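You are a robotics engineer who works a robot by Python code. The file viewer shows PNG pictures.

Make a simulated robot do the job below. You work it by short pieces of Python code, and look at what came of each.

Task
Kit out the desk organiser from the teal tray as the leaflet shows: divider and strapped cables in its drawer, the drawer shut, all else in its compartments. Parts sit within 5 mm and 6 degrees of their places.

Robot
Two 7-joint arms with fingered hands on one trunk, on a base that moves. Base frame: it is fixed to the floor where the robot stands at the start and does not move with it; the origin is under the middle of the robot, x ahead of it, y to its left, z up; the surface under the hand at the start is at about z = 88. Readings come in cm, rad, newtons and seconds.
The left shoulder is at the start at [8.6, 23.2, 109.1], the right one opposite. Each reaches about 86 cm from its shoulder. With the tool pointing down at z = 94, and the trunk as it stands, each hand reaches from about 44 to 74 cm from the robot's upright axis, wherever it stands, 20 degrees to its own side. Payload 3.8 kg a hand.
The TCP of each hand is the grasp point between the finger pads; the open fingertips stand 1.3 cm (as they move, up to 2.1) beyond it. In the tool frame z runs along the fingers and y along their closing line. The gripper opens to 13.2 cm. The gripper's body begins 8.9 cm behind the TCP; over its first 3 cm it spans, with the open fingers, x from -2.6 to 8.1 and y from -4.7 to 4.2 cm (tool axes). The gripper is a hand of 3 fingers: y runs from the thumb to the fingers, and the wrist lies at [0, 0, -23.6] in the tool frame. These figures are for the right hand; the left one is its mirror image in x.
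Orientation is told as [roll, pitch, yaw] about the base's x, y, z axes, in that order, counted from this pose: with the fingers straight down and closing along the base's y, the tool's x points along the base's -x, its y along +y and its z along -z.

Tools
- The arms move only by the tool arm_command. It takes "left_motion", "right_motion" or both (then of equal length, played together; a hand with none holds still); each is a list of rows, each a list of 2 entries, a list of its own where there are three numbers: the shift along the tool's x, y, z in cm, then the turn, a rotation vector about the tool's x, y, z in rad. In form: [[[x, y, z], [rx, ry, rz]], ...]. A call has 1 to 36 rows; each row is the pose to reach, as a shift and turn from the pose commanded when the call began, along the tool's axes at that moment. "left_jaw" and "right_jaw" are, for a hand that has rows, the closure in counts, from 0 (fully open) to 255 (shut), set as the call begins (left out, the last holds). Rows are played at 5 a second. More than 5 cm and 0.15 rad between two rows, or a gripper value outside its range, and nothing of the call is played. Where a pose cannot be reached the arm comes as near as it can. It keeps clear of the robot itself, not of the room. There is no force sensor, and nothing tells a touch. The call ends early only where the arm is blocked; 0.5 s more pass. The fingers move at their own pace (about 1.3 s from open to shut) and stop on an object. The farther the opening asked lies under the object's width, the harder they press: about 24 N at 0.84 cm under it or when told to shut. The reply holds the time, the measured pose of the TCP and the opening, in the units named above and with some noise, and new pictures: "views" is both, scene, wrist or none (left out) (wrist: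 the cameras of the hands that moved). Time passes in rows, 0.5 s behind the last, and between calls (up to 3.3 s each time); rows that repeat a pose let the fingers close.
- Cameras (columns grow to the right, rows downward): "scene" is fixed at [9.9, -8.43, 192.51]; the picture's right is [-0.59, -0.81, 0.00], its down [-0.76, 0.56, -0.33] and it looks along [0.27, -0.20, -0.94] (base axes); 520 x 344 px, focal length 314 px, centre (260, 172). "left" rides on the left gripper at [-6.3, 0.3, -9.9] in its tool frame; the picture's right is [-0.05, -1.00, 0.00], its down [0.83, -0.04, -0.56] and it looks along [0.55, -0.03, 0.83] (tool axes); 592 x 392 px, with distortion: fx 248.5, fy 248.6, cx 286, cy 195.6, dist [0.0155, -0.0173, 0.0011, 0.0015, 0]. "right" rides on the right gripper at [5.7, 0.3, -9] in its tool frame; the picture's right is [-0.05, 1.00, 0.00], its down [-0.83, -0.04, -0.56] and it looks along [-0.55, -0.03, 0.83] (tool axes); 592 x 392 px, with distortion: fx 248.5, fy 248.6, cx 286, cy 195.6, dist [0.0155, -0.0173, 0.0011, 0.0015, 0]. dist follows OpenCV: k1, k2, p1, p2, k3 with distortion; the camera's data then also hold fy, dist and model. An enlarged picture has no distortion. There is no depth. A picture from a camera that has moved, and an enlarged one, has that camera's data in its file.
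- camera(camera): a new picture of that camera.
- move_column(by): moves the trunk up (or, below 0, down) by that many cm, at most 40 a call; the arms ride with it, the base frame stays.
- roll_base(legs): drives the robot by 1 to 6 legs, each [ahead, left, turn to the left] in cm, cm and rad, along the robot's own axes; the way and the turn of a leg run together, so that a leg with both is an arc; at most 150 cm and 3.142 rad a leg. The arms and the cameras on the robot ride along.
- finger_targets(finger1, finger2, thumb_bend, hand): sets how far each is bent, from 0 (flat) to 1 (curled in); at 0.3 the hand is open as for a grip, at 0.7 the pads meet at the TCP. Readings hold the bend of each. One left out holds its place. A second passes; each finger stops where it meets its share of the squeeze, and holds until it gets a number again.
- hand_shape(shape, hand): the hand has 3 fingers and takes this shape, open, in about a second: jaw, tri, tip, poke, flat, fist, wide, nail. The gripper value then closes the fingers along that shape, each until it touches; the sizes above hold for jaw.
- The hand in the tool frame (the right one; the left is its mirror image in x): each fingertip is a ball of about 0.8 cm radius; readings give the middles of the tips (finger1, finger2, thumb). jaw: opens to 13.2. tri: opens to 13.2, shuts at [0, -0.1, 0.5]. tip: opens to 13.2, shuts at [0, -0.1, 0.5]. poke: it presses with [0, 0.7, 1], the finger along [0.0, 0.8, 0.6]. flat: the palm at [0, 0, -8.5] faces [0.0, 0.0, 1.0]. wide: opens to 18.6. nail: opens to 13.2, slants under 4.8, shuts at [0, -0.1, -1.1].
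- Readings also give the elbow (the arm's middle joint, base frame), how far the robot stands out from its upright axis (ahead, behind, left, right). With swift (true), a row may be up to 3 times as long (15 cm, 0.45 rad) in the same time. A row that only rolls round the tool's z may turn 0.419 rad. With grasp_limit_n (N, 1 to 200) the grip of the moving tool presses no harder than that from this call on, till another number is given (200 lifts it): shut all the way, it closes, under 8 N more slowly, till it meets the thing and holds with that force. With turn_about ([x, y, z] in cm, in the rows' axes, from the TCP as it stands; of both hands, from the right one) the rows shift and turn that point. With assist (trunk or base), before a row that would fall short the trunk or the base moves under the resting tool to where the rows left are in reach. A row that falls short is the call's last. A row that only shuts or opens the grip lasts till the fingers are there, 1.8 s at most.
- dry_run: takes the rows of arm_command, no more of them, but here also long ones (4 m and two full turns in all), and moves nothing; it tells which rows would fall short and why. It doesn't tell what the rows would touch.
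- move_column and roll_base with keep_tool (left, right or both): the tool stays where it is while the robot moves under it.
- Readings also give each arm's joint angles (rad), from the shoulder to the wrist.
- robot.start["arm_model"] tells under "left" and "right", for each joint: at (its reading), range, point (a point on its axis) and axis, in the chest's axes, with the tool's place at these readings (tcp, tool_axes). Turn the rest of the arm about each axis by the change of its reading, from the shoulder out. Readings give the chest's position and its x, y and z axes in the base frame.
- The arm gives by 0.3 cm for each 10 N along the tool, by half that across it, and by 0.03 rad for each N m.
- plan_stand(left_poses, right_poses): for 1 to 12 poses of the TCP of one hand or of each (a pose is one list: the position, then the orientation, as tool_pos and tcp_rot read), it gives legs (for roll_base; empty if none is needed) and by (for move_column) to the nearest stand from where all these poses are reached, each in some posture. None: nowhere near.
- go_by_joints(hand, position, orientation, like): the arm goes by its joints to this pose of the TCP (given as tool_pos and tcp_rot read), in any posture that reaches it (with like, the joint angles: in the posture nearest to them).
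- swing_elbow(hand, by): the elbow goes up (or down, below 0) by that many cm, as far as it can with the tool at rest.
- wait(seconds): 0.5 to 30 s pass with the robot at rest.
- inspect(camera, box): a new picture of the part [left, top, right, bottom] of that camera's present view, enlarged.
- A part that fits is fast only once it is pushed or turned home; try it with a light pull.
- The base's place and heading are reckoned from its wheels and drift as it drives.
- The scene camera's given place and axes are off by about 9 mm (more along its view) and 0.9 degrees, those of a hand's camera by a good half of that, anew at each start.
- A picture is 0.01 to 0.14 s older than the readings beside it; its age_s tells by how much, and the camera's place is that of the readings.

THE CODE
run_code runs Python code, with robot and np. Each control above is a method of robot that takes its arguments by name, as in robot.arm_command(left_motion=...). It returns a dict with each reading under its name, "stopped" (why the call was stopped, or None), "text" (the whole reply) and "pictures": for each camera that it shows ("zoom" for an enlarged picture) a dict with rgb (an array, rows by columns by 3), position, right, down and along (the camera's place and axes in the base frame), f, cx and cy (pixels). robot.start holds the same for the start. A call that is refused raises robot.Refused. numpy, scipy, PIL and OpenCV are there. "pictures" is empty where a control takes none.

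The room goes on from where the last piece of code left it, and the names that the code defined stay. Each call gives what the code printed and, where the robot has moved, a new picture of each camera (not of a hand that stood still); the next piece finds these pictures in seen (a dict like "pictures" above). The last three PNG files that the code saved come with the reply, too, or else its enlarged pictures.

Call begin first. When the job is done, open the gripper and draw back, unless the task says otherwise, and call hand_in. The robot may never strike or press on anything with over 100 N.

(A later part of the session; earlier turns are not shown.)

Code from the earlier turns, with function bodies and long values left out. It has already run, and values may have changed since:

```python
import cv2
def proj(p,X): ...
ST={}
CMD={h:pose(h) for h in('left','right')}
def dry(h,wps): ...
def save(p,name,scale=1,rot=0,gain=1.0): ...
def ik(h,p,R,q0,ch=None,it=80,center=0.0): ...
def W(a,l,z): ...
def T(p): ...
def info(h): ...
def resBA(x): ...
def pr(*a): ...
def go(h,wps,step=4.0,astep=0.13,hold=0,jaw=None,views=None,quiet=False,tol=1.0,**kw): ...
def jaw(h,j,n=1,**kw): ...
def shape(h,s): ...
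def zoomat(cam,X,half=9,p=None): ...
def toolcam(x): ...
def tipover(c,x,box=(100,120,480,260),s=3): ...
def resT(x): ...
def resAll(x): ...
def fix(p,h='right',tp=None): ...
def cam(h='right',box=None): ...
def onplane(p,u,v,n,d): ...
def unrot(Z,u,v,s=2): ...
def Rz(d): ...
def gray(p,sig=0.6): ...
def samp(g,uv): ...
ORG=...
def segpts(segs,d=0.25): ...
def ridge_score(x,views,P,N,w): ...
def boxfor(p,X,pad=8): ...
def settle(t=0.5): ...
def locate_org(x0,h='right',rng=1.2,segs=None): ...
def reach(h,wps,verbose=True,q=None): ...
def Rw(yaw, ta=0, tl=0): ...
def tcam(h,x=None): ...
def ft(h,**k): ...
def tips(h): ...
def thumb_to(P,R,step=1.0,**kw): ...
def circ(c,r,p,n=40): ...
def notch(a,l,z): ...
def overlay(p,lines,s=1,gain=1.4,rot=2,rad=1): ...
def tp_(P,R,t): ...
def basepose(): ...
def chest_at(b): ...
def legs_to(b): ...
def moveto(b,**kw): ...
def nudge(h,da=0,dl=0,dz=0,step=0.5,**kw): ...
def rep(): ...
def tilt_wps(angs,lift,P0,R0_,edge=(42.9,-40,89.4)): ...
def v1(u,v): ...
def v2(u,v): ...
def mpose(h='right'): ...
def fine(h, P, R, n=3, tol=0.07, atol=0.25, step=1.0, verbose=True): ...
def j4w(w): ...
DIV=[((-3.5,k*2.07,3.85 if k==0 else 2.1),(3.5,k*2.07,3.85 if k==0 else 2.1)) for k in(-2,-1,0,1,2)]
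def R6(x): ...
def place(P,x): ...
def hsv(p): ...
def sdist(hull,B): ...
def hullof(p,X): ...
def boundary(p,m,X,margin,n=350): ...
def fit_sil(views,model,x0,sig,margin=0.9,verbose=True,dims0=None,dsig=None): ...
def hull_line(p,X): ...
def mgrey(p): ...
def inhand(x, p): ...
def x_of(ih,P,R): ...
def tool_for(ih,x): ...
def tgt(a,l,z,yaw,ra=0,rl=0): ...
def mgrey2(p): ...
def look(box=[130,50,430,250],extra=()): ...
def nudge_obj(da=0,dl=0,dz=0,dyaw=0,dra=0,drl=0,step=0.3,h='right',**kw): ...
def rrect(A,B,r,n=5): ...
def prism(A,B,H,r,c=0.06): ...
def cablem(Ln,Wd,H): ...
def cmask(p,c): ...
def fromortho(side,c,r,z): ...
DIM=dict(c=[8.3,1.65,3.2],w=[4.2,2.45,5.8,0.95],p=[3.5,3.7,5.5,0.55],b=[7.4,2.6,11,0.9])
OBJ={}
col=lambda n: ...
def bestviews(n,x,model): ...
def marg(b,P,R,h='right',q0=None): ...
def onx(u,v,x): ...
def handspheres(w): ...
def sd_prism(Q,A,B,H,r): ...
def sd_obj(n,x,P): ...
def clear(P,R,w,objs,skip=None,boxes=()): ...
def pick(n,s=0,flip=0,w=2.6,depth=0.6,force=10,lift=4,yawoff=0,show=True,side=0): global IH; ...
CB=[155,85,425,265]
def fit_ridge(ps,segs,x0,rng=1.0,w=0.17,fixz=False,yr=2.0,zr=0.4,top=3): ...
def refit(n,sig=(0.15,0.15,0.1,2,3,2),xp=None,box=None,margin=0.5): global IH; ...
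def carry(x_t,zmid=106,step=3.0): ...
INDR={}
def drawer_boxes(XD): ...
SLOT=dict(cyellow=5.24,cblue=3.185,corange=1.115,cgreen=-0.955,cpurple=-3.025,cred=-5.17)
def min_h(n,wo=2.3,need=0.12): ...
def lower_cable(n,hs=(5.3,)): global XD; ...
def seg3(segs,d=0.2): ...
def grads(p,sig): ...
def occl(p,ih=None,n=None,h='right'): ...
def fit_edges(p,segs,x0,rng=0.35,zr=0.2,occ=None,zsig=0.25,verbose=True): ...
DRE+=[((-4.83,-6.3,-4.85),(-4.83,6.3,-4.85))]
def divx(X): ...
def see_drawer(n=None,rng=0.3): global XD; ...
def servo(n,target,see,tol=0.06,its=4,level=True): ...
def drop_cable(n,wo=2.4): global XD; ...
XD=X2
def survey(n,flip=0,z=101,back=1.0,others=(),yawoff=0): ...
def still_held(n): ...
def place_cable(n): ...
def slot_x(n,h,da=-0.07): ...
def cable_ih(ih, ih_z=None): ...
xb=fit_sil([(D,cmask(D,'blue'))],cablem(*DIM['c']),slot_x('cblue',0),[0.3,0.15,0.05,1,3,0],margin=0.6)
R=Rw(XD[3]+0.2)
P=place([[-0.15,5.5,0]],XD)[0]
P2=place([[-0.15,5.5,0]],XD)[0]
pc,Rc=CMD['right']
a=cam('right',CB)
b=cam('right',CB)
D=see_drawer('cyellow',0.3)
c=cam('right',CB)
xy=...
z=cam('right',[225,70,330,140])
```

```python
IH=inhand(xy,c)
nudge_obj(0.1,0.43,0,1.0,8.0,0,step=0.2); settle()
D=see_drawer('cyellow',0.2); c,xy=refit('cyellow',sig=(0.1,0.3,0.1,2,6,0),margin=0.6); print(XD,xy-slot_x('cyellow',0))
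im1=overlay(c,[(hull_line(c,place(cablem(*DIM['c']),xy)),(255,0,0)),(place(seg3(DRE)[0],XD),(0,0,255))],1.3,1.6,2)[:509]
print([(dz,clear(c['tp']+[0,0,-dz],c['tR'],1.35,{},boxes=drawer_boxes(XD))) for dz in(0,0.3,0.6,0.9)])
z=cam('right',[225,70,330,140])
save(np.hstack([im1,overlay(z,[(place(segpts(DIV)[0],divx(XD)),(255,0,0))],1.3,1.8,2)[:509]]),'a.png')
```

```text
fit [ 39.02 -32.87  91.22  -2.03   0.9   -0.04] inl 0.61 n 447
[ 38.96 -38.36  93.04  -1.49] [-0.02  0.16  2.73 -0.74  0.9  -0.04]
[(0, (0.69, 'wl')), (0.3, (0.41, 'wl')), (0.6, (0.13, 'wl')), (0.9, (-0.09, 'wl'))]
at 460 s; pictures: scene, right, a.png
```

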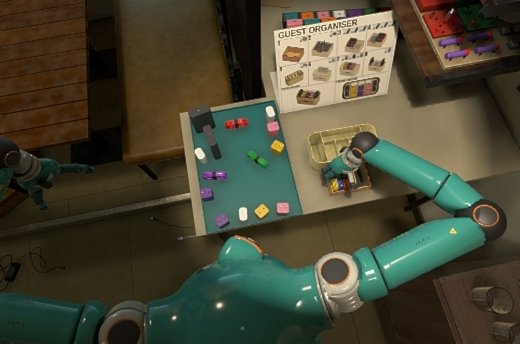

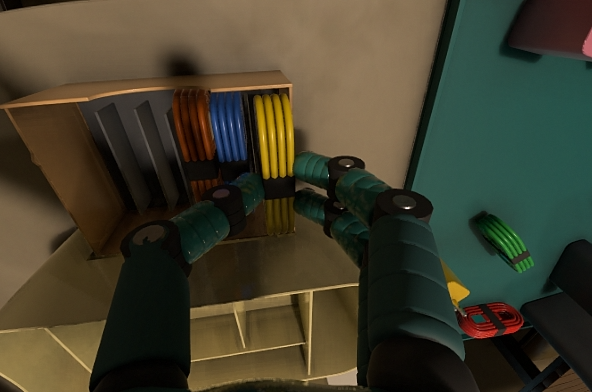

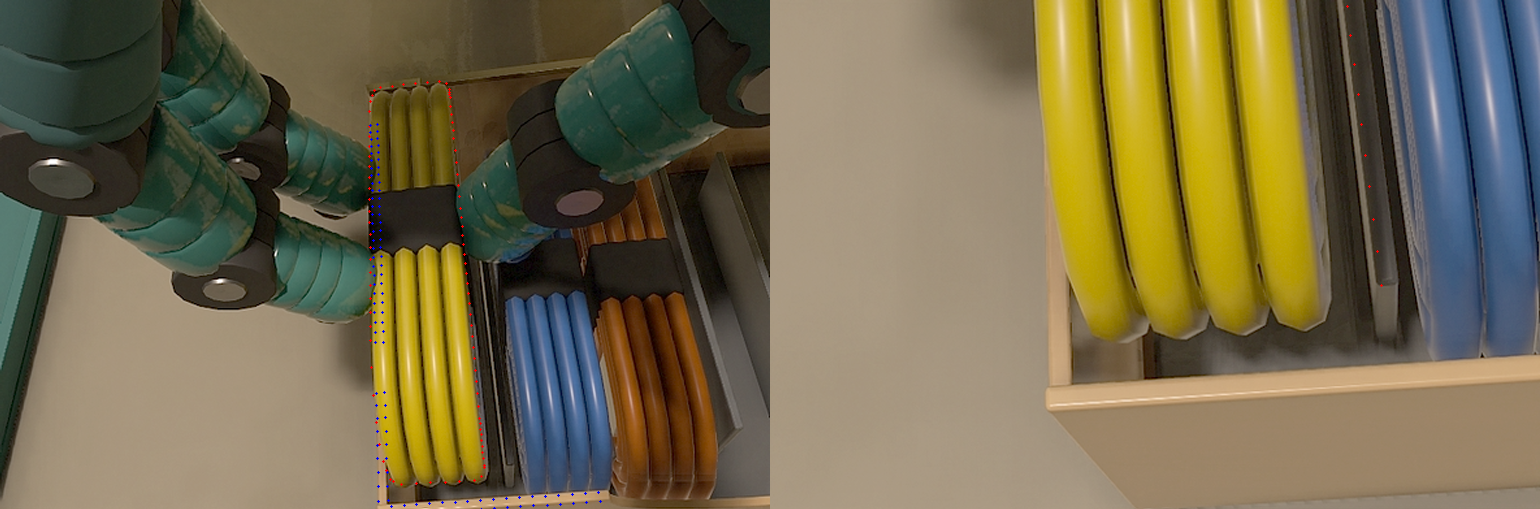

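```python
def release_check(n,wo=2.4):
    jaw('right',j4w(wo),4,quiet=True); nudge('right',0,0,3,step=0.8,quiet=True)
    go('right',[(W(XD[0]+1.0,XD[1]+SLOT[n]*0.6,101),Rw(XD[3]))],jaw=j4w(9),hold=1,quiet=True); settle()
    D=see_drawer(None,0.45); x=fit_sil([(D,cmask(D,col(n)))],cablem(*DIM['c']),slot_x(n,0),[0.5,0.15,0.1,1,1,0],margin=0.7,verbose=False)
    print('drawer',XD,'result',x-slot_x(n,0,0)); INDR[n]=(SLOT[n],(x-slot_x(n,0,0))[0])
    return overlay(D,[(hull_line(D,place(cablem(*DIM['c']),x)),(255,255,255))],1,1.6,2)[:392]
nudge_obj(-0.05,-0.1,-0.7,0.3,step=0.25); settle()
save(release_check('cyellow'),'a.png',1.5)
```

```text
drawer [ 38.97 -38.22  93.26  -1.32] result [ 0.02  0.09 -0.21 -1.49  2.34  0.  ]
at 466 s; pictures: scene, right, a.png
```

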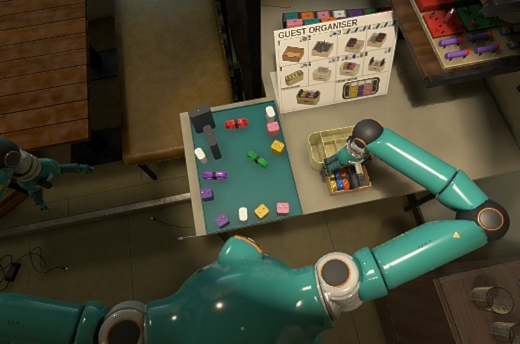

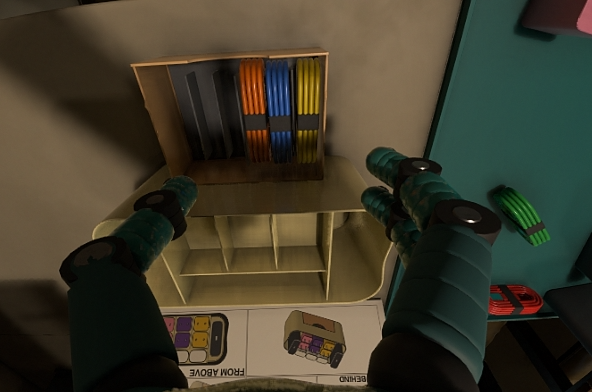

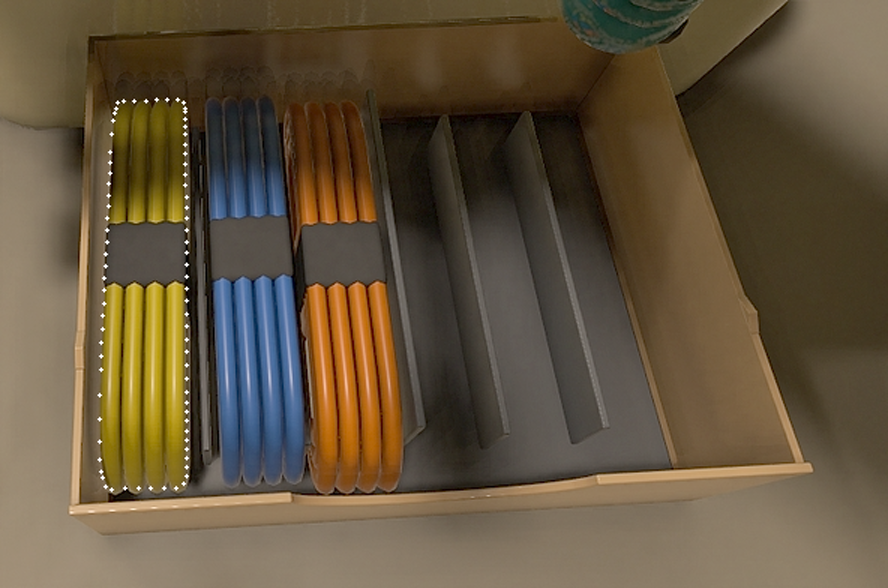

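```python
def servo(n,target,see,tol=0.06,its=3,level=True,maxe=0.6):
    t0=None
    for i in range(its):
        settle(); D=see(n); xo=x_of(IH,D['tp'],D['tR']); xt=target(); e=xt-xo; e[3]=(e[3]+90)%180-90
        t0=xt if t0 is None else t0
        if np.abs(e[:2]).max()>maxe or np.abs(xt-t0)[:2].max()>0.35: print('servo',e,xt-t0); raise RuntimeError('target off')
        if (abs(e[1])<tol and abs(e[0])<tol*1.5 and abs(e[3])<0.6 and abs(e[2])<0.25) or i==its-1: break
        nudge_obj(e[0]*0.9,e[1]*0.9,e[2],e[3]*0.8,e[4]*0.6*level,e[5]*0.6*level,step=0.6)
    print('servo it',i,'err',e); return D,e
def hover_cable(n):
    global IH
    OBJ.pop(n,None)
    carry(slot_x(n,9,-0.6)); settle(); f,d=still_held(n)
    if f<0.4 or abs(d[1])>0.3: raise RuntimeError('check hold')
    see_drawer(n,0.6); print('drawer',XD)
    go('right',[tool_for(IH,slot_x(n,5.2,-0.15))],step=1.2,quiet=True); settle()
    c,x=refit(n,sig=(0.05,0.2,0.05,2,4,0))
    D,e=servo(n,lambda:slot_x(n,5.1,-0.1),see_drawer)
    h,cl=min_h(n); print('release h',h,cl)
    xo=x_of(IH,D['tp'],D['tR'])
    return h,overlay(D,[(place(segpts(DIV)[0],divx(XD)),(255,0,0)),(place(seg3(DRE)[0],XD),(0,0,255)),(hull_line(D,place(cablem(*DIM['c']),xo)),(255,255,255))],1,1.6,2)[:392]
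def down_cable(n,h):
    X0=XD.copy()
    for hh in sorted({max(h,3.0),h},reverse=True):
        xo=x_of(IH,*mpose()); nudge_obj(0,0,slot_x(n,hh)[2]-xo[2],step=0.4); settle()
        D=see_drawer(n,0.2); xo=x_of(IH,D['tp'],D['tR']); e=xo-slot_x(n,0); f,d=still_held(n); print('at',hh,e,'drawer moved',XD-X0)
        if np.abs(XD-X0)[:2].max()>0.3: break
        if hh>h and abs(e[1])>0.07: nudge_obj(0,-np.clip(e[1],-0.2,0.2)*0.9,0)
    return overlay(D,[(place(segpts(DIV)[0],divx(XD)),(255,0,0)),(hull_line(D,place(cablem(*DIM['c']),xo)),(255,255,255))],1,1.6,2)[:392]
a=survey('cred',z=102.5,back=2.0)
x3=pick('cred',s=0,w=2.8,depth=0.5); IH=cable_ih(IH); IH[0][0]=0; print(IH[0])
```

```text
fit [67.5  -4.99 88.3  88.09  0.    0.  ] inl 0.81 n 518
clear (6.21, 'bblack2') fine [67.56 -5.11 95.15] res [-0.05  0.12 -0.05] [ 0.25 -0.12  0.07] it 2
fit [67.66 -5.07 88.3  88.17  0.    0.  ] inl 0.61 n 619
w 1.31 [[1.2, 1.46, 0.51], [-1.18, 1.45, 0.49], [-0.02, -1.49, 0.37]]
fit [67.84 -4.93 92.17 85.83  4.83 -1.21] inl 0.80 n 371
pred [67.85 -5.2  92.39 88.13 -0.01 -0.01] w 1.31
IH [-0.33 -0.14  3.99]
roll,pitch,yaw in hand [-1.01 -5.12 -2.12]
[ 0.   -0.13  4.  ]
at 481 s; pictures: scene, right, s.png, a.png
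```

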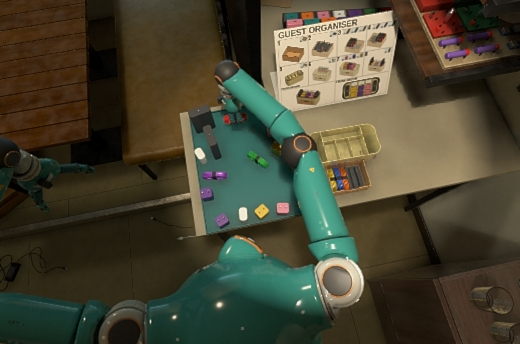

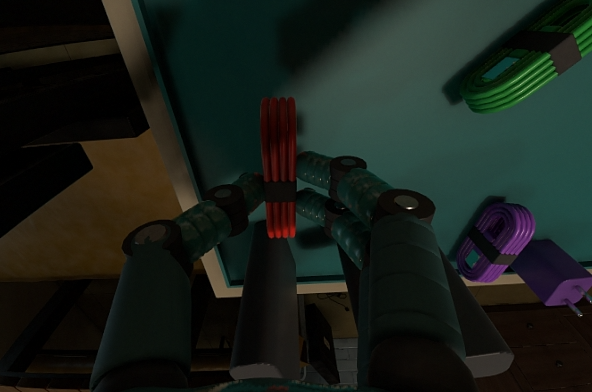

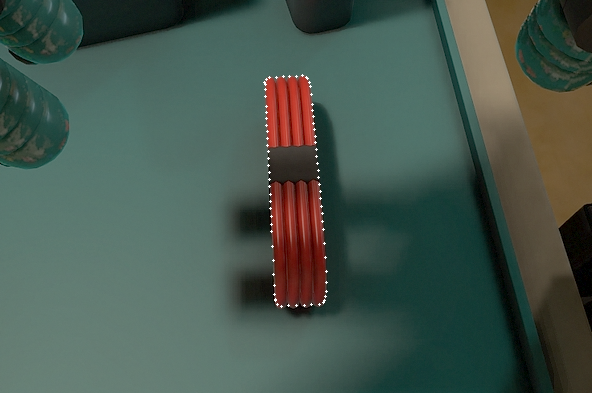

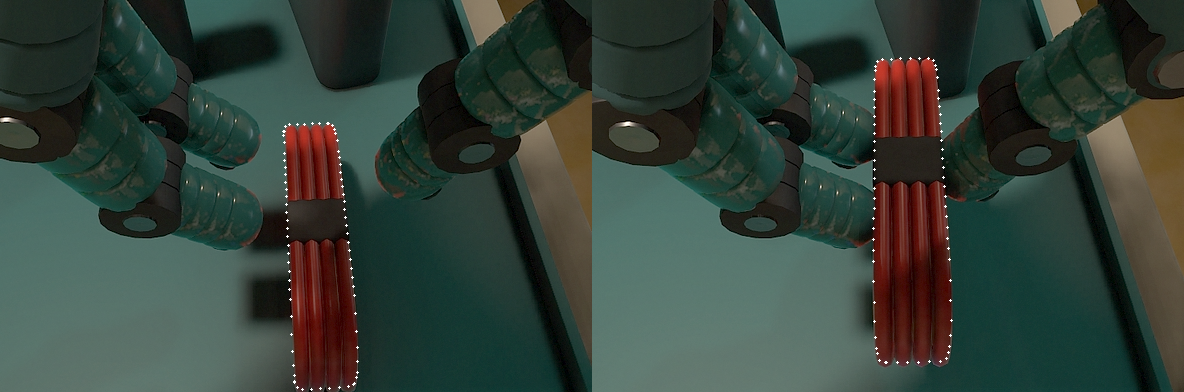

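```python
SLOT['cred']=-5.28
h,im1=hover_cable('cred'); im2=down_cable('cred',h)
save(np.hstack([im1,im2]),'a.png',1.4)
```

```text
held 0.82 [0.02 0.04 0.07 0.07 0.65 1.37] w 1.35
drawer [ 38.91 -38.31  93.31  -1.39]
fit [ 38.61 -43.51  93.97  -1.15   0.8   -0.  ] inl 0.72 n 372
servo it 1 err [ 0.06 -0.02 -0.05  0.13 -0.34 -0.18]
release h 2.2 (0.18, 'wr')
held 0.78 [-0.13  0.04 -0.07 -0.11  0.67  4.17] w 1.35
at 3.0 [-0.07  0.02  2.89 -0.13  0.32  0.17] drawer moved [ 0.02 -0.03  0.01 -0.06]
held 0.78 [-0.24 -0.02 -0.13 -0.28 -0.24  5.8 ] w 1.35
at 2.2 [-0.07  0.15  2.19 -0.12  0.44  0.19] drawer moved [-0.05 -0.11  0.   -0.04]
at 494 s; pictures: scene, right, a.png
```

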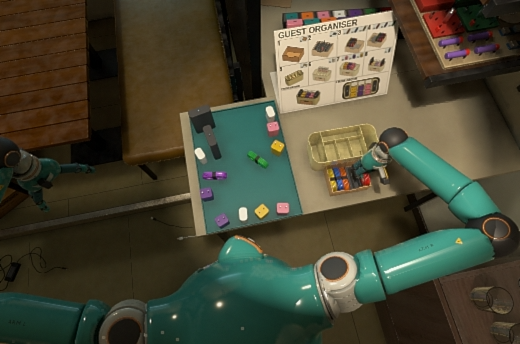

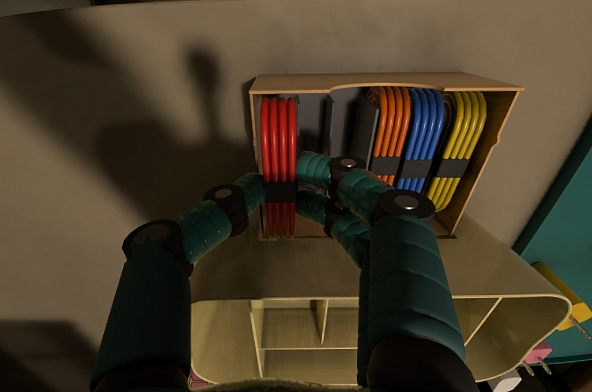

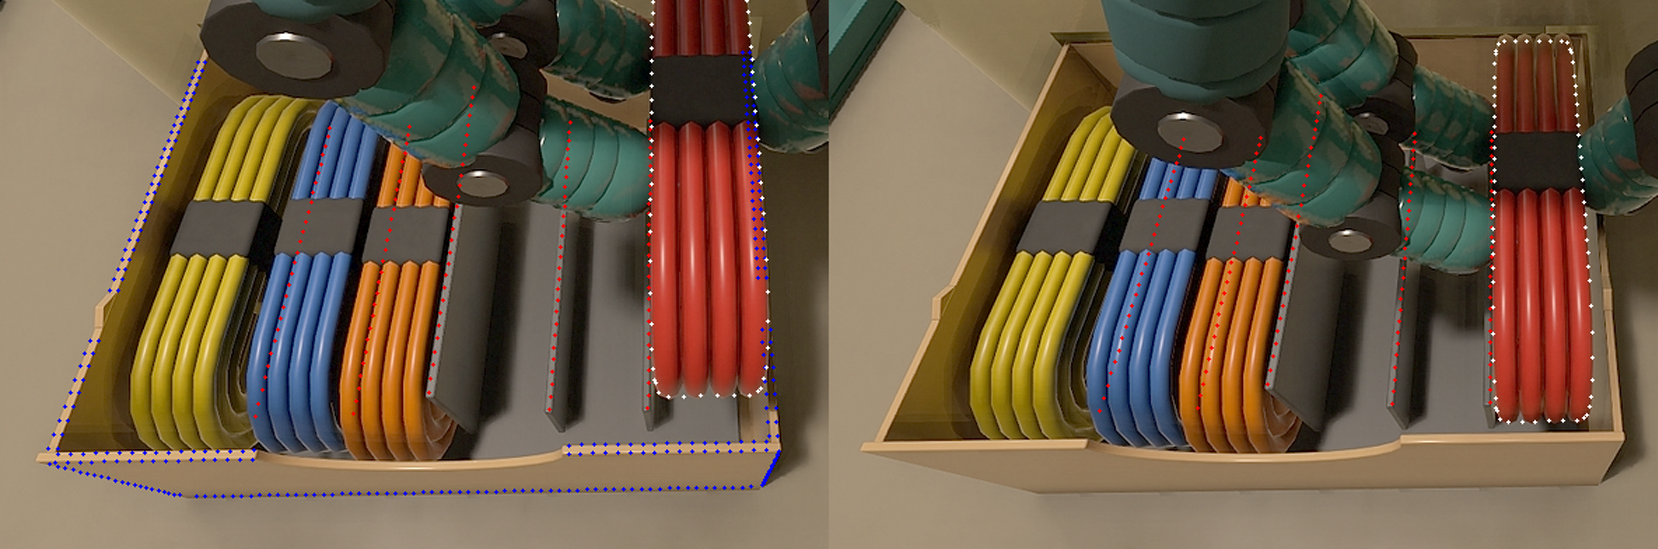

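```python
nudge_obj(0,-0.17,-0.05); settle(); D=see_drawer('cred',0.2); print(x_of(IH,D['tp'],D['tR'])-slot_x('cred',0))
im=release_check('cred')
a=survey('cpurple',z=102.5,back=2.0,others=('ppurple1',))
x=OBJ['cpurple']; print([(s_,clear(place([[s_,0,3.8]],x)[0],Rw(x[3]),2.6,OBJ,'cpurple')) for s_ in(-2,-1,0,1)])
save(im,'a.png',1.2)
```

```text
[-0.1  -0.07  2.1  -0.1   0.4   0.23]
drawer [ 38.9  -38.35  93.34  -1.19] result [-0.02 -0.08 -0.2  -0.62 -0.25  0.  ]
fit [49.29  5.89 88.3  79.65  0.    0.  ] inl 0.85 n 478
fit [42.91  9.49 88.3   6.01  0.    0.  ] inl 0.37 n 261
[(-2, (0.96, 'bblack2')), (-1, (0.62, 'bblack2')), (0, (0.45, 'ppurple1')), (1, (0.56, 'ppurple1'))]
at 503 s; pictures: scene, right, s.png, a.png
```

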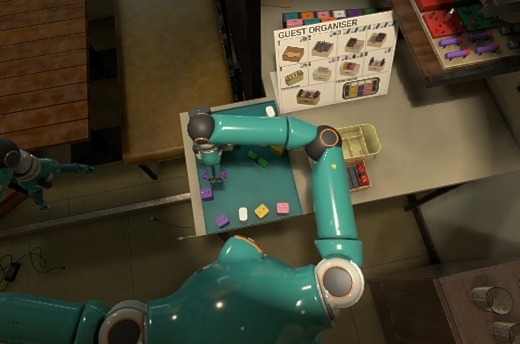

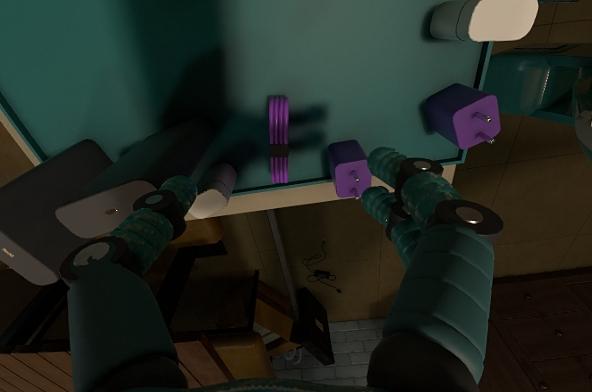

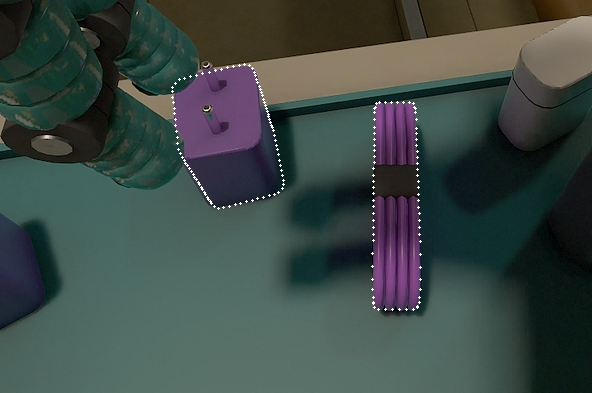

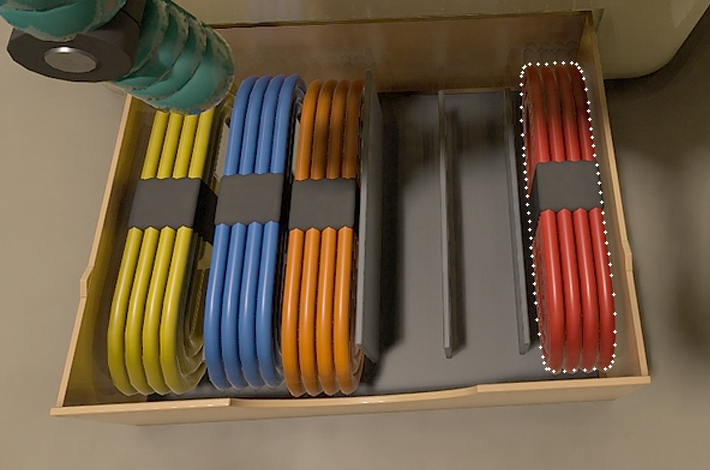

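```python
print(OBJ['bblack2'],OBJ['bblack1'])
OBJ['bblack2']=np.array([59.4,4.6,88.3,9.8]); DIM['b']=[7.6,2.8,11.2,1.0]
x=OBJ['cpurple'].copy(); x[3]-=180
print([(s_,clear(place([[s_,0,3.8]],x)[0],Rw(x[3]),2.6,OBJ,'cpurple')) for s_ in(-1,0,1,1.5)])
dry('right',[(W(46,4,106),Rw(80)),(W(46,4,106),Rw(-10)),(W(48,5,106),Rw(x[3])),(W(49,5,92),Rw(x[3]))]);
```

```text
[59.59  4.52 88.3   9.8 ] [ 69.23   6.74  88.3  -80.4 ]
[(-1, (0.57, 'wwhite2')), (0, (1.01, 'bblack2')), (1, (0.8, 'bblack2')), (1.5, (0.8, 'bblack2'))]
right hand would fall short: row 3, 4 (row 3: joint 7 at its end (1 is at the shoulder); short by 0.8 cm and 1.641 rad; another posture of the arm reaches the last pose; with assist the robot looks for a place from which the rows are in reach)
right fingertips at the last pose, as now bent (base frame): [[51.4, -18.2, 91.4], [50.0, -20.1, 91.4], [42.0, -13.0, 91.5]]
at 503 s; pictures: scene
```

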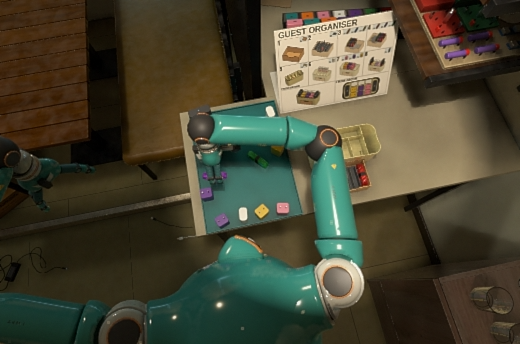

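```python
go('right',[(W(47,3,106),Rw(80)),(W(46,2,106),Rw(-10))],jaw=j4w(3),quiet=True); info('right')
r=dry('right',[(W(48,5,106),Rw(x[3])),(W(49,5,92),Rw(x[3]))])
if 'every row' in r['text']:
    OBJ['cpurple']=x
    go('right',[(W(49,5.8,105),Rw(x[3]))],quiet=True); info('right')
    x3=pick('cpurple',s=0,w=2.6,depth=0.55); IH=cable_ih(IH); IH[0][0]=0; print(IH[0])
```

```text
right T [ 45.87   1.91 105.8 ] rpyT [  0.     0.   -10.29] w 3.04 q [1.864, 0.721, -1.222, 1.752, 1.806, -1.648, 0.058] elb [ 39.34 -27.24 126.42]
every row is in reach
right fingertips at the last pose, as now bent (base frame): [[49.0, -16.4, 91.4], [47.6, -18.4, 91.4], [44.5, -14.7, 91.5]]
right T [ 48.9    5.81 104.89] rpyT [  -0.17    0.11 -100.42] w 3.04 q [1.965, 0.606, -1.365, 1.55, 1.852, -1.555, 1.539] elb [ 39.79 -22.45 128.29]
clear (1.01, 'bblack2') fine [49.45  5.78 95.09] res [-0.16  0.11 -0.04] [-0.05 -0.07 -0.14] it 2
fit [  49.37    5.79   88.3  -100.22    0.      0.  ] inl 0.85 n 594
w 1.34 [[1.24, 1.38, 0.54], [-1.16, 1.5, 0.5], [-0.04, -1.51, 0.4]]
fit [ 49.19   5.81  92.24 -98.35  -1.23   0.76] inl 0.80 n 371
pred [  49.28    5.73   92.22 -100.26    0.05    0.02] w 1.34
IH [ 0.05 -0.13  3.8 ]
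roll,pitch,yaw in hand [-0.5  -1.41  1.9 ]
[ 0.   -0.13  3.8 ]
at 520 s; pictures: scene, right, a.png
```

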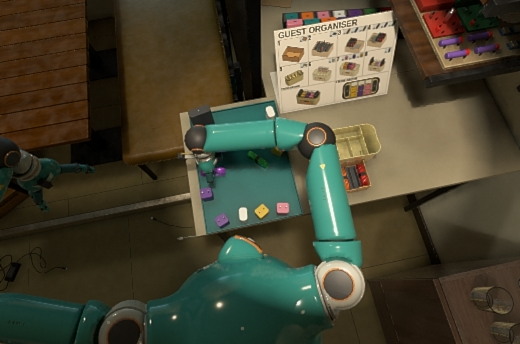

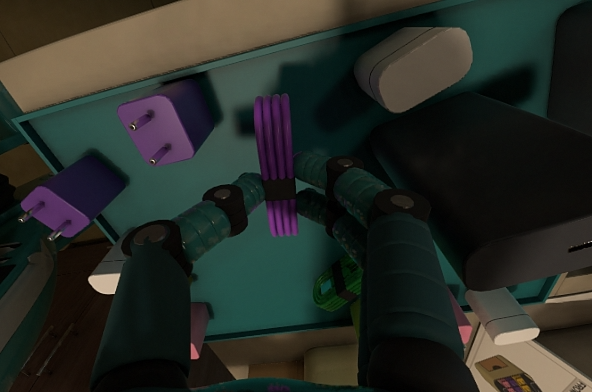

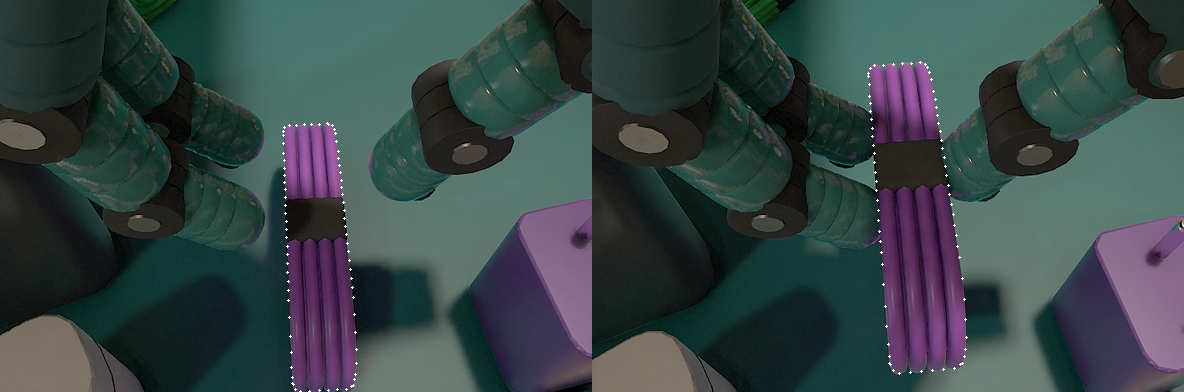

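```python
h,im1=hover_cable('cpurple'); im2=down_cable('cpurple',h)
save(np.hstack([im1,im2]),'a.png',1.3)
```

```text
held 0.80 [-0.11  0.01 -0.13  0.06 -0.17  1.43] w 1.32
drawer [ 38.92 -38.34  93.27  -1.47]
fit [ 38.41 -41.29  93.82  -1.16   0.36   0.12] inl 0.73 n 367
servo it 1 err [-0.04 -0.06  0.04 -0.11 -0.37 -0.11]
release h 1.5000000000000002 (0.12, 'cred')
held 0.78 [-0.13 -0.02 -0.11 -0.19 -0.2   4.19] w 1.32
at 3.0 [ 0.03  0.03  3.01  0.11 -0.19 -0.21] drawer moved [ 0.1  -0.03  0.01  0.07]
held 0.74 [-0.12 -0.04 -0.13 -0.23 -0.53  4.36] w 1.32
at 1.5000000000000002 [-0.09  0.04  1.55 -0.   -0.19 -0.21] drawer moved [ 0.15 -0.02 -0.13  0.22]
at 533 s; pictures: scene, right, a.png
```

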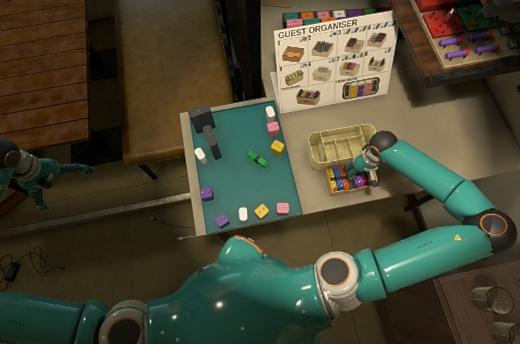

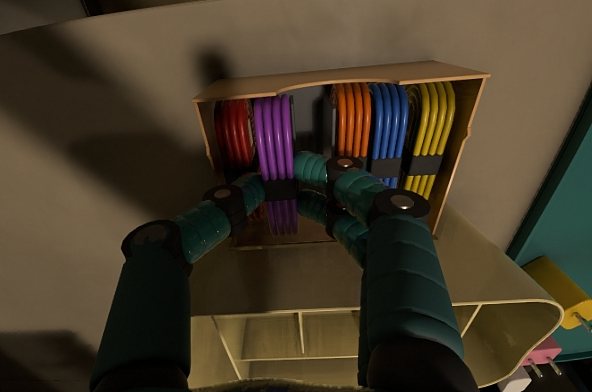

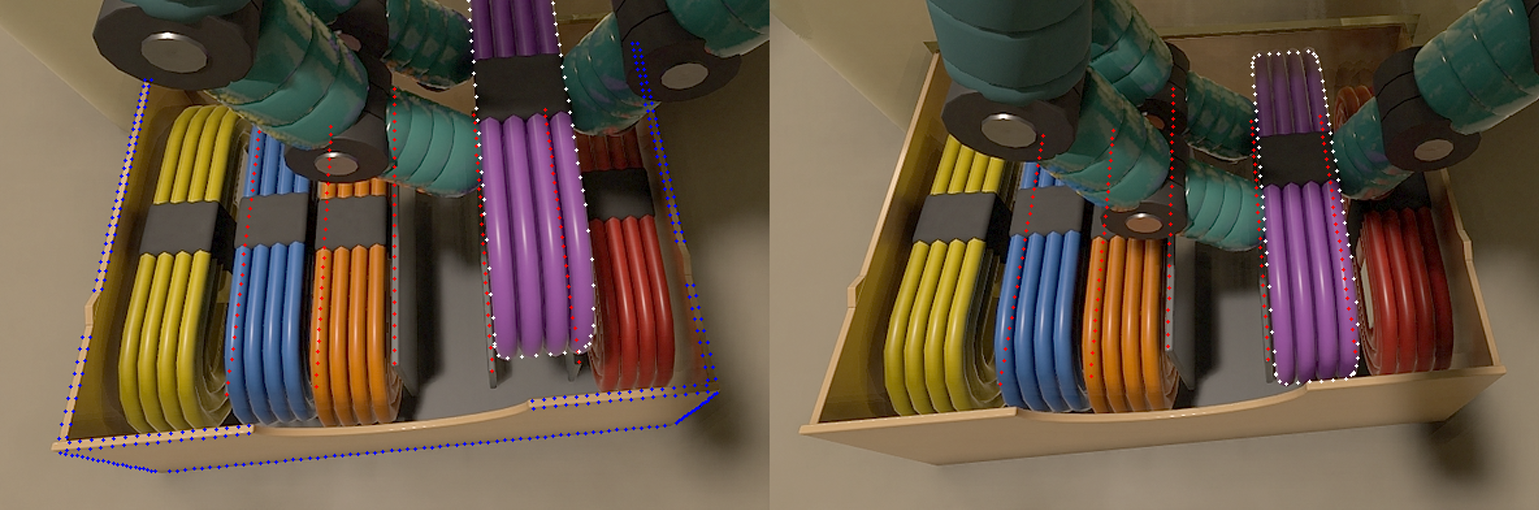

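```python
im=release_check('cpurple'); save(im,'r.png',1.0)
a=survey('cgreen',z=102,back=2.0)
x3=pick('cgreen',s=0,w=2.8,depth=0.55); IH=cable_ih(IH); IH[0][0]=0; print(IH[0])
```

```text
drawer [ 38.91 -38.25  93.25  -1.36] result [-0.12 -0.12  0.02  0.25 -2.02  0.  ]
fit [52.03 -9.91 88.3  41.5   0.    0.  ] inl 0.71 n 555
clear (1.91, 'pyellow1') fine [52.07 -9.84 95.05] res [-0.04 -0.07 -0.  ] [-0.14  0.05  0.14] it 2
fit [52.16 -9.86 88.3  41.39  0.    0.  ] inl 0.58 n 410
w 1.2 [[1.25, 1.47, 0.53], [-1.19, 1.55, 0.5], [-0.01, -1.37, 0.36]]
fit [52.3  -9.9  92.1  41.01 -0.32 -2.86] inl 0.61 n 478
pred [52.11 -9.8  92.31 41.29  0.05  0.08] w 1.2
IH [-0.06 -0.11  3.87]
roll,pitch,yaw in hand [-2.22 -1.8  -0.27]
[ 0.   -0.11  3.87]
at 551 s; pictures: scene, right, r.png, s.png, a.png
```

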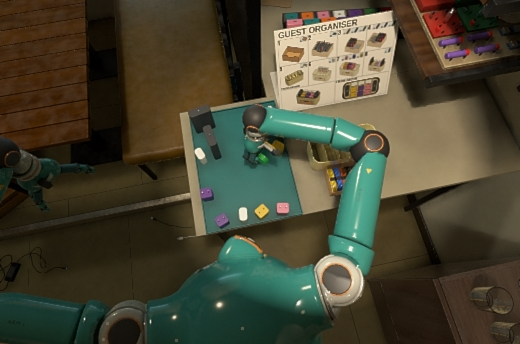

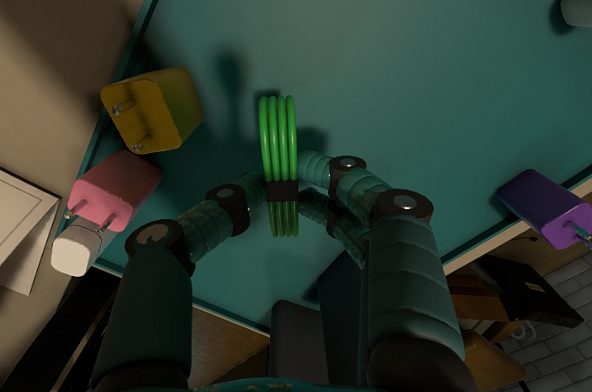

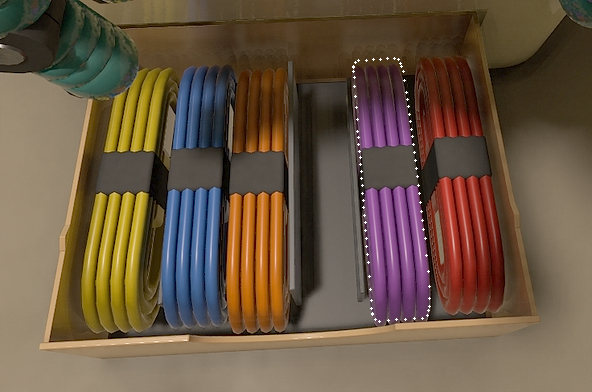

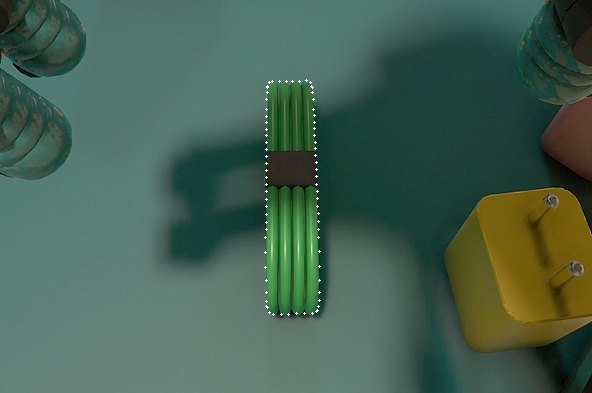

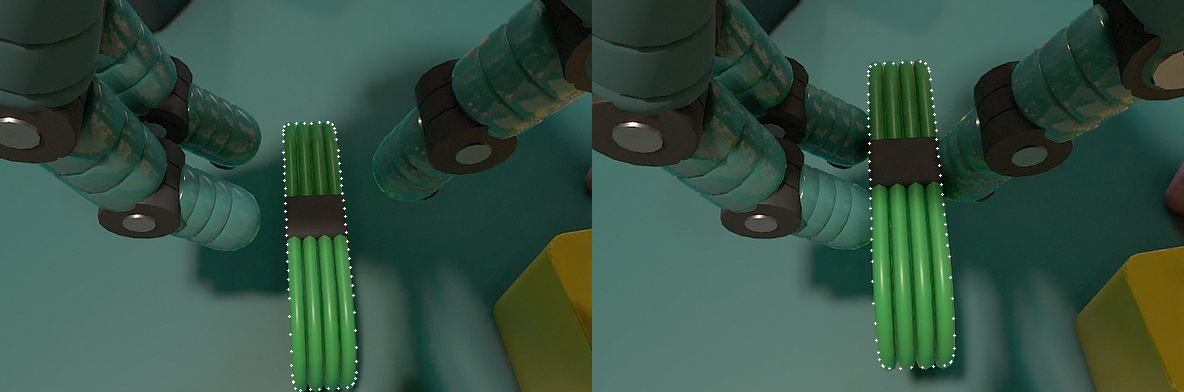

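```python
SLOT['cgreen']=-1.0
h,im1=hover_cable('cgreen'); im2=down_cable('cgreen',h)
save(np.hstack([im1,im2]),'a.png',1.3)
```

```text
held 0.76 [-0.06  0.03 -0.14  0.16  1.4   2.64] w 1.22
drawer [ 38.93 -38.25  93.26  -1.38]
fit [ 38.66 -39.05  93.79  -0.65   1.9    0.2 ] inl 0.60 n 429
servo it 2 err [-0.02  0.01 -0.   -0.07 -0.4  -0.  ]
release h 1.5000000000000002 (0.12, 'corange')
held 0.75 [-0.05  0.   -0.07  0.05  0.    2.24] w 1.22
at 3.0 [-0.1  -0.08  3.    0.04  0.38  0.  ] drawer moved [ 0.04 -0.01  0.04  0.08]
held 0.72 [-0.1   0.02 -0.2   0.1   0.27  4.42] w 1.22
at 1.5000000000000002 [-0.09  0.07  1.57 -0.02  0.36  0.02] drawer moved [ 0.08 -0.04 -0.08  0.17]
at 564 s; pictures: scene, right, a.png
```

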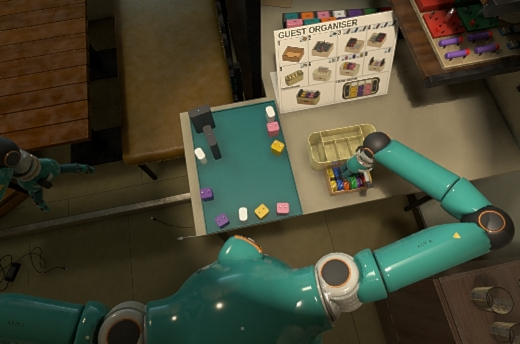

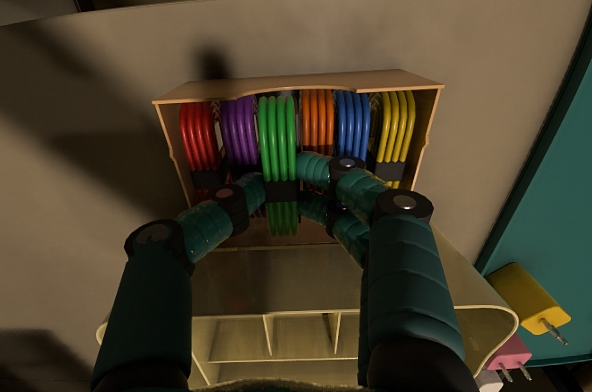

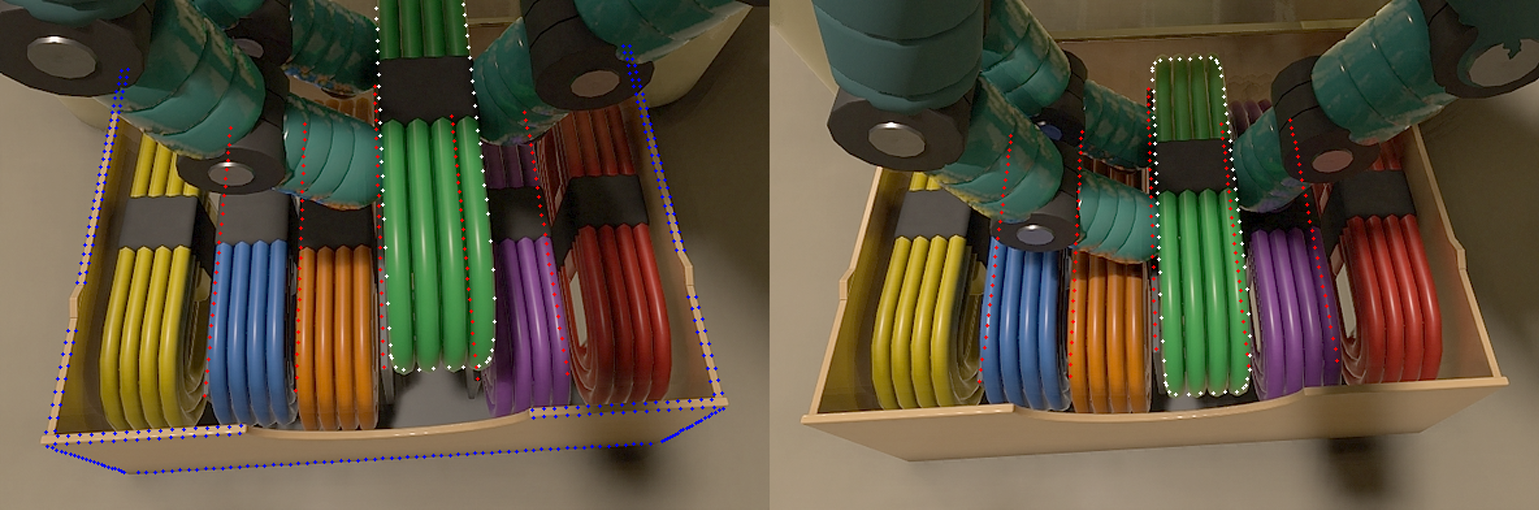

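```python
im=release_check('cgreen')
go('right',[(W(XD[0]+6,XD[1],104),Rw(XD[3]))],quiet=True); settle()
D=see_drawer(None,0.3); print(XD)
XO,Zo=locate_org([49.3,-38.7,97.75,-2.1],rng=0.6)
Dtop=cam('right',boxfor(cam(),place([[-5.2,-7,0],[5,7,0],[-5.2,7,0],[5,-7,0]],XD),4))
def ortho_obj(p,x,z,A,B,s=50):
    a_,l_=np.meshgrid(np.arange(A[1],A[0],-1/s),np.arange(B[1],B[0],-1/s),indexing='ij')
    X=place(np.stack([a_,l_,np.full_like(a_,z)],-1).reshape(-1,3),x[:4]); uv=proj(p,X).reshape(*a_.shape,2).astype(np.float32)
    return cv2.remap(p['rgb'],uv[...,0],uv[...,1],cv2.INTER_CUBIC)
o=ortho_obj(Dtop,XD,-0.7,(-5.5,5.5),(-7.5,7.5),70).copy()
for a_ in(-0.5,0,0.5): cv2.line(o,(0,int((5.5-a_)*70)),(o.shape[1],int((5.5-a_)*70)),(255,255,255),1)
save(o,'a.png',1,0,1.5)
```

```text
drawer [ 39.01 -38.33  93.25  -1.18] result [-0.09  0.01 -0.35 -2.   -0.39  0.  ]
[ 38.89 -38.36  93.17  -1.34]
org [ 49.19 -38.73  97.64  -1.55] 0.45
at 571 s; pictures: scene, right, a.png
```

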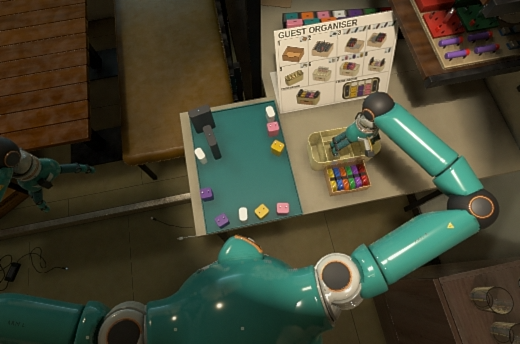

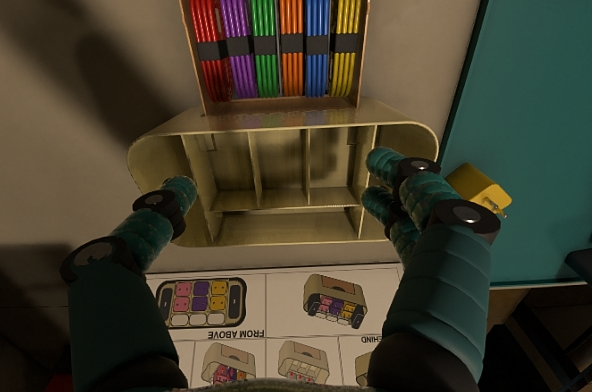

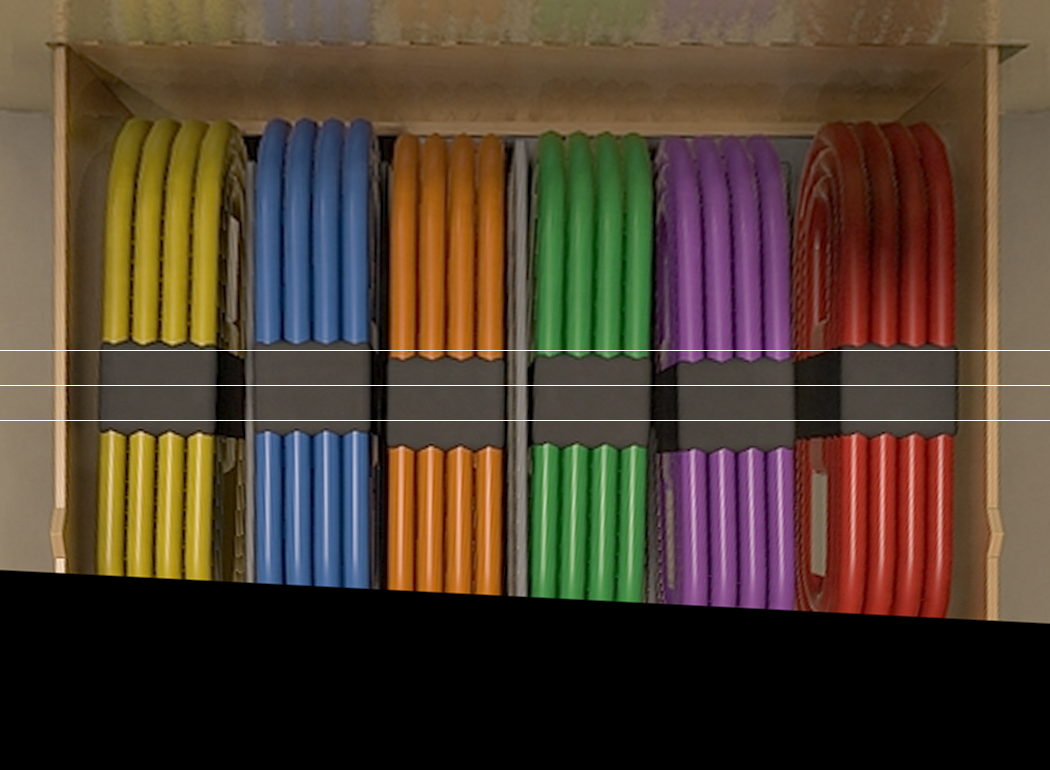

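```python
RP=Rw(-90-1.4,50,0); RL=Rw(88.5,0,-15)
for b in [(-10,-24,-12),(-12,-22,-18),(-12,-24,-15)]:
    ch=chest_at(b); q,e,m,el=ik('left',W(49.3,-32,96.8),RL,[1.7,0.9,-1.45,1.1,-1.2,1.3,0.87],ch,center=0.1); s_='%s L %.3f m%.2f j4 %.2f'%(b,e,m,q[3])
    q=np.array([1.5,1.0,-1.3,2.2,0.6,-1.6,1.7])
    for a in (31,43):
        q,e,m,el=ik('right',W(a,-38.3,91.2),RP,q,ch); s_+=' | R %.3f m%.2f %s'%(e,m,T(el))
    print(s_)
info('left')
go('right',[(W(42,-30,112),Rw(-30))],quiet=True)
go('left',[(T_:=CMD['left'][0]+W(-4,-14,0),Rw(50))],quiet=True); info('left')
moveto((-12,-22,-18)); info('right'); info('left')
save(np.zeros((8,8,3),np.uint8),'a.png')
```

```text
(-10, -24, -12) L 0.000 m0.74 j4 1.07 | R 0.000 m0.14 [ 13.11 -67.79 111.34] | R 0.000 m0.55 [ 15.09 -65.72 113.2 ]
(-12, -22, -18) L 0.000 m0.74 j4 1.05 | R 0.000 m0.26 [  7.36 -67.16 111.93] | R 0.000 m0.71 [ 10.49 -63.6  113.21]
(-12, -24, -15) L 0.000 m0.73 j4 1.02 | R 0.000 m0.24 [ 10.01 -67.59 111.64] | R 0.000 m0.68 [ 12.44 -64.64 113.1 ]
left T [ 46.71  43.63 111.95] rpyT [-0.06 -0.06 30.04] w 13.04 q [1.862, 1.648, -1.396, 1.744, -1.222, 1.724, -0.529] elb [ 19.68  55.38 130.02]
left T [ 42.53  29.26 111.91] rpyT [ 0.17 -0.52 49.98] w 13.04 q [1.955, 1.473, -1.363, 2.037, -1.129, 1.658, 0.302] elb [ 24.62  52.75 131.85]
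base [-11.83 -22.22 -18.14] None
right T [ 12.72 -65.77 111.82] rpyT [ -0.23  -0.06 -48.11] w 8.84 q [1.62, 1.641, -1.033, 1.998, 1.962, -1.773, -0.243] elb [-14.09 -77.19 128.5 ]
left T [ 31.66  -9.47 112.  ] rpyT [-0.11 -0.06 31.99] w 13.04 q [1.953, 1.475, -1.361, 2.032, -1.126, 1.656, 0.295] elb [ 21.59  18.09 131.94]
at 577 s; pictures: scene, right, left, a.png
```

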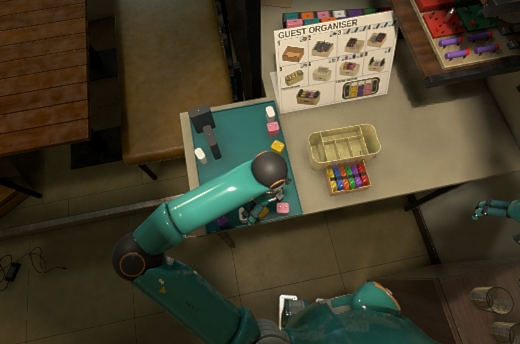

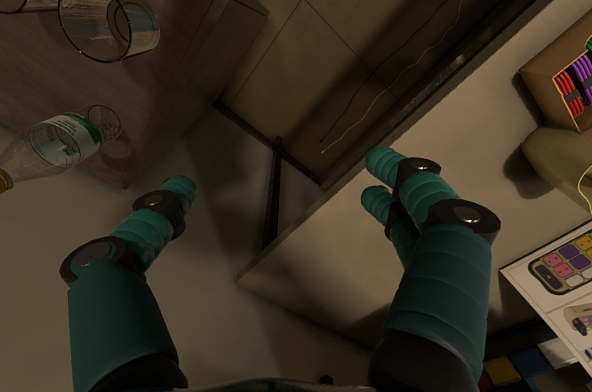

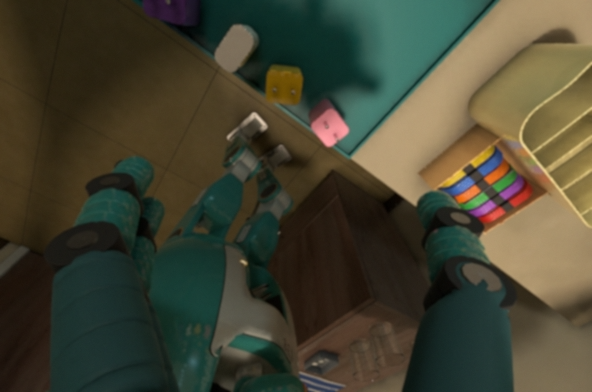

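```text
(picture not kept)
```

```python
go('right',[(W(30,-48,110),Rw(-20)),(W(39,-38.5,103),Rw(-1))],quiet=True); settle()
D=see_drawer(None,1.2); D=see_drawer(None,0.2); print(XD)
go('right',[(W(28,-44,106),Rw(-60,25))],jaw=255,quiet=True); info('right')
go('left',[(W(44,-26,110),Rw(70)),(W(48,-33,107),Rw(80,0,-5))],jaw=0,quiet=True)
XO,Zo=locate_org([XD[0]+10.3,XD[1]-0.35,97.8,XD[3]-0.3],'left',0.7)
RL=Rw(90+XO[3],0,-15); Pg=place([[0.05,6.6,-1.15]],XO)[0]; print(T(Pg))
go('left',[(Pg+W(0,1.2,5),RL),(Pg,RL,1.5)]); print(tips('left'))
save(overlay(Zo,[(place(segpts(ORG)[0],XO),(255,0,0))],0.8,1.2,0),'a.png')
```

```text
[ 38.68 -38.9   93.11  -1.7 ]
right T [ 28.12 -44.   106.16] rpyT [ 22.06 -12.26 -62.66] w 2.75 q [1.656, 1.009, -1.091, 2.138, 1.384, -1.506, 0.67] elb [  4.66 -70.33 124.18]
org [ 48.6  -39.21  97.8   -1.73] 0.36
[ 48.85 -32.62  96.65]
left T [ 49.07 -32.54  96.59] rpyT [-0.4  14.84 88.03] err [ 0.22  0.08 -0.06] w 13.04
[[ 41.77 -31.31  95.69]
 [ 41.59 -33.59  96.41]
 [ 56.56 -32.87  96.26]]
at 587 s; pictures: scene, right, left, a.png
```

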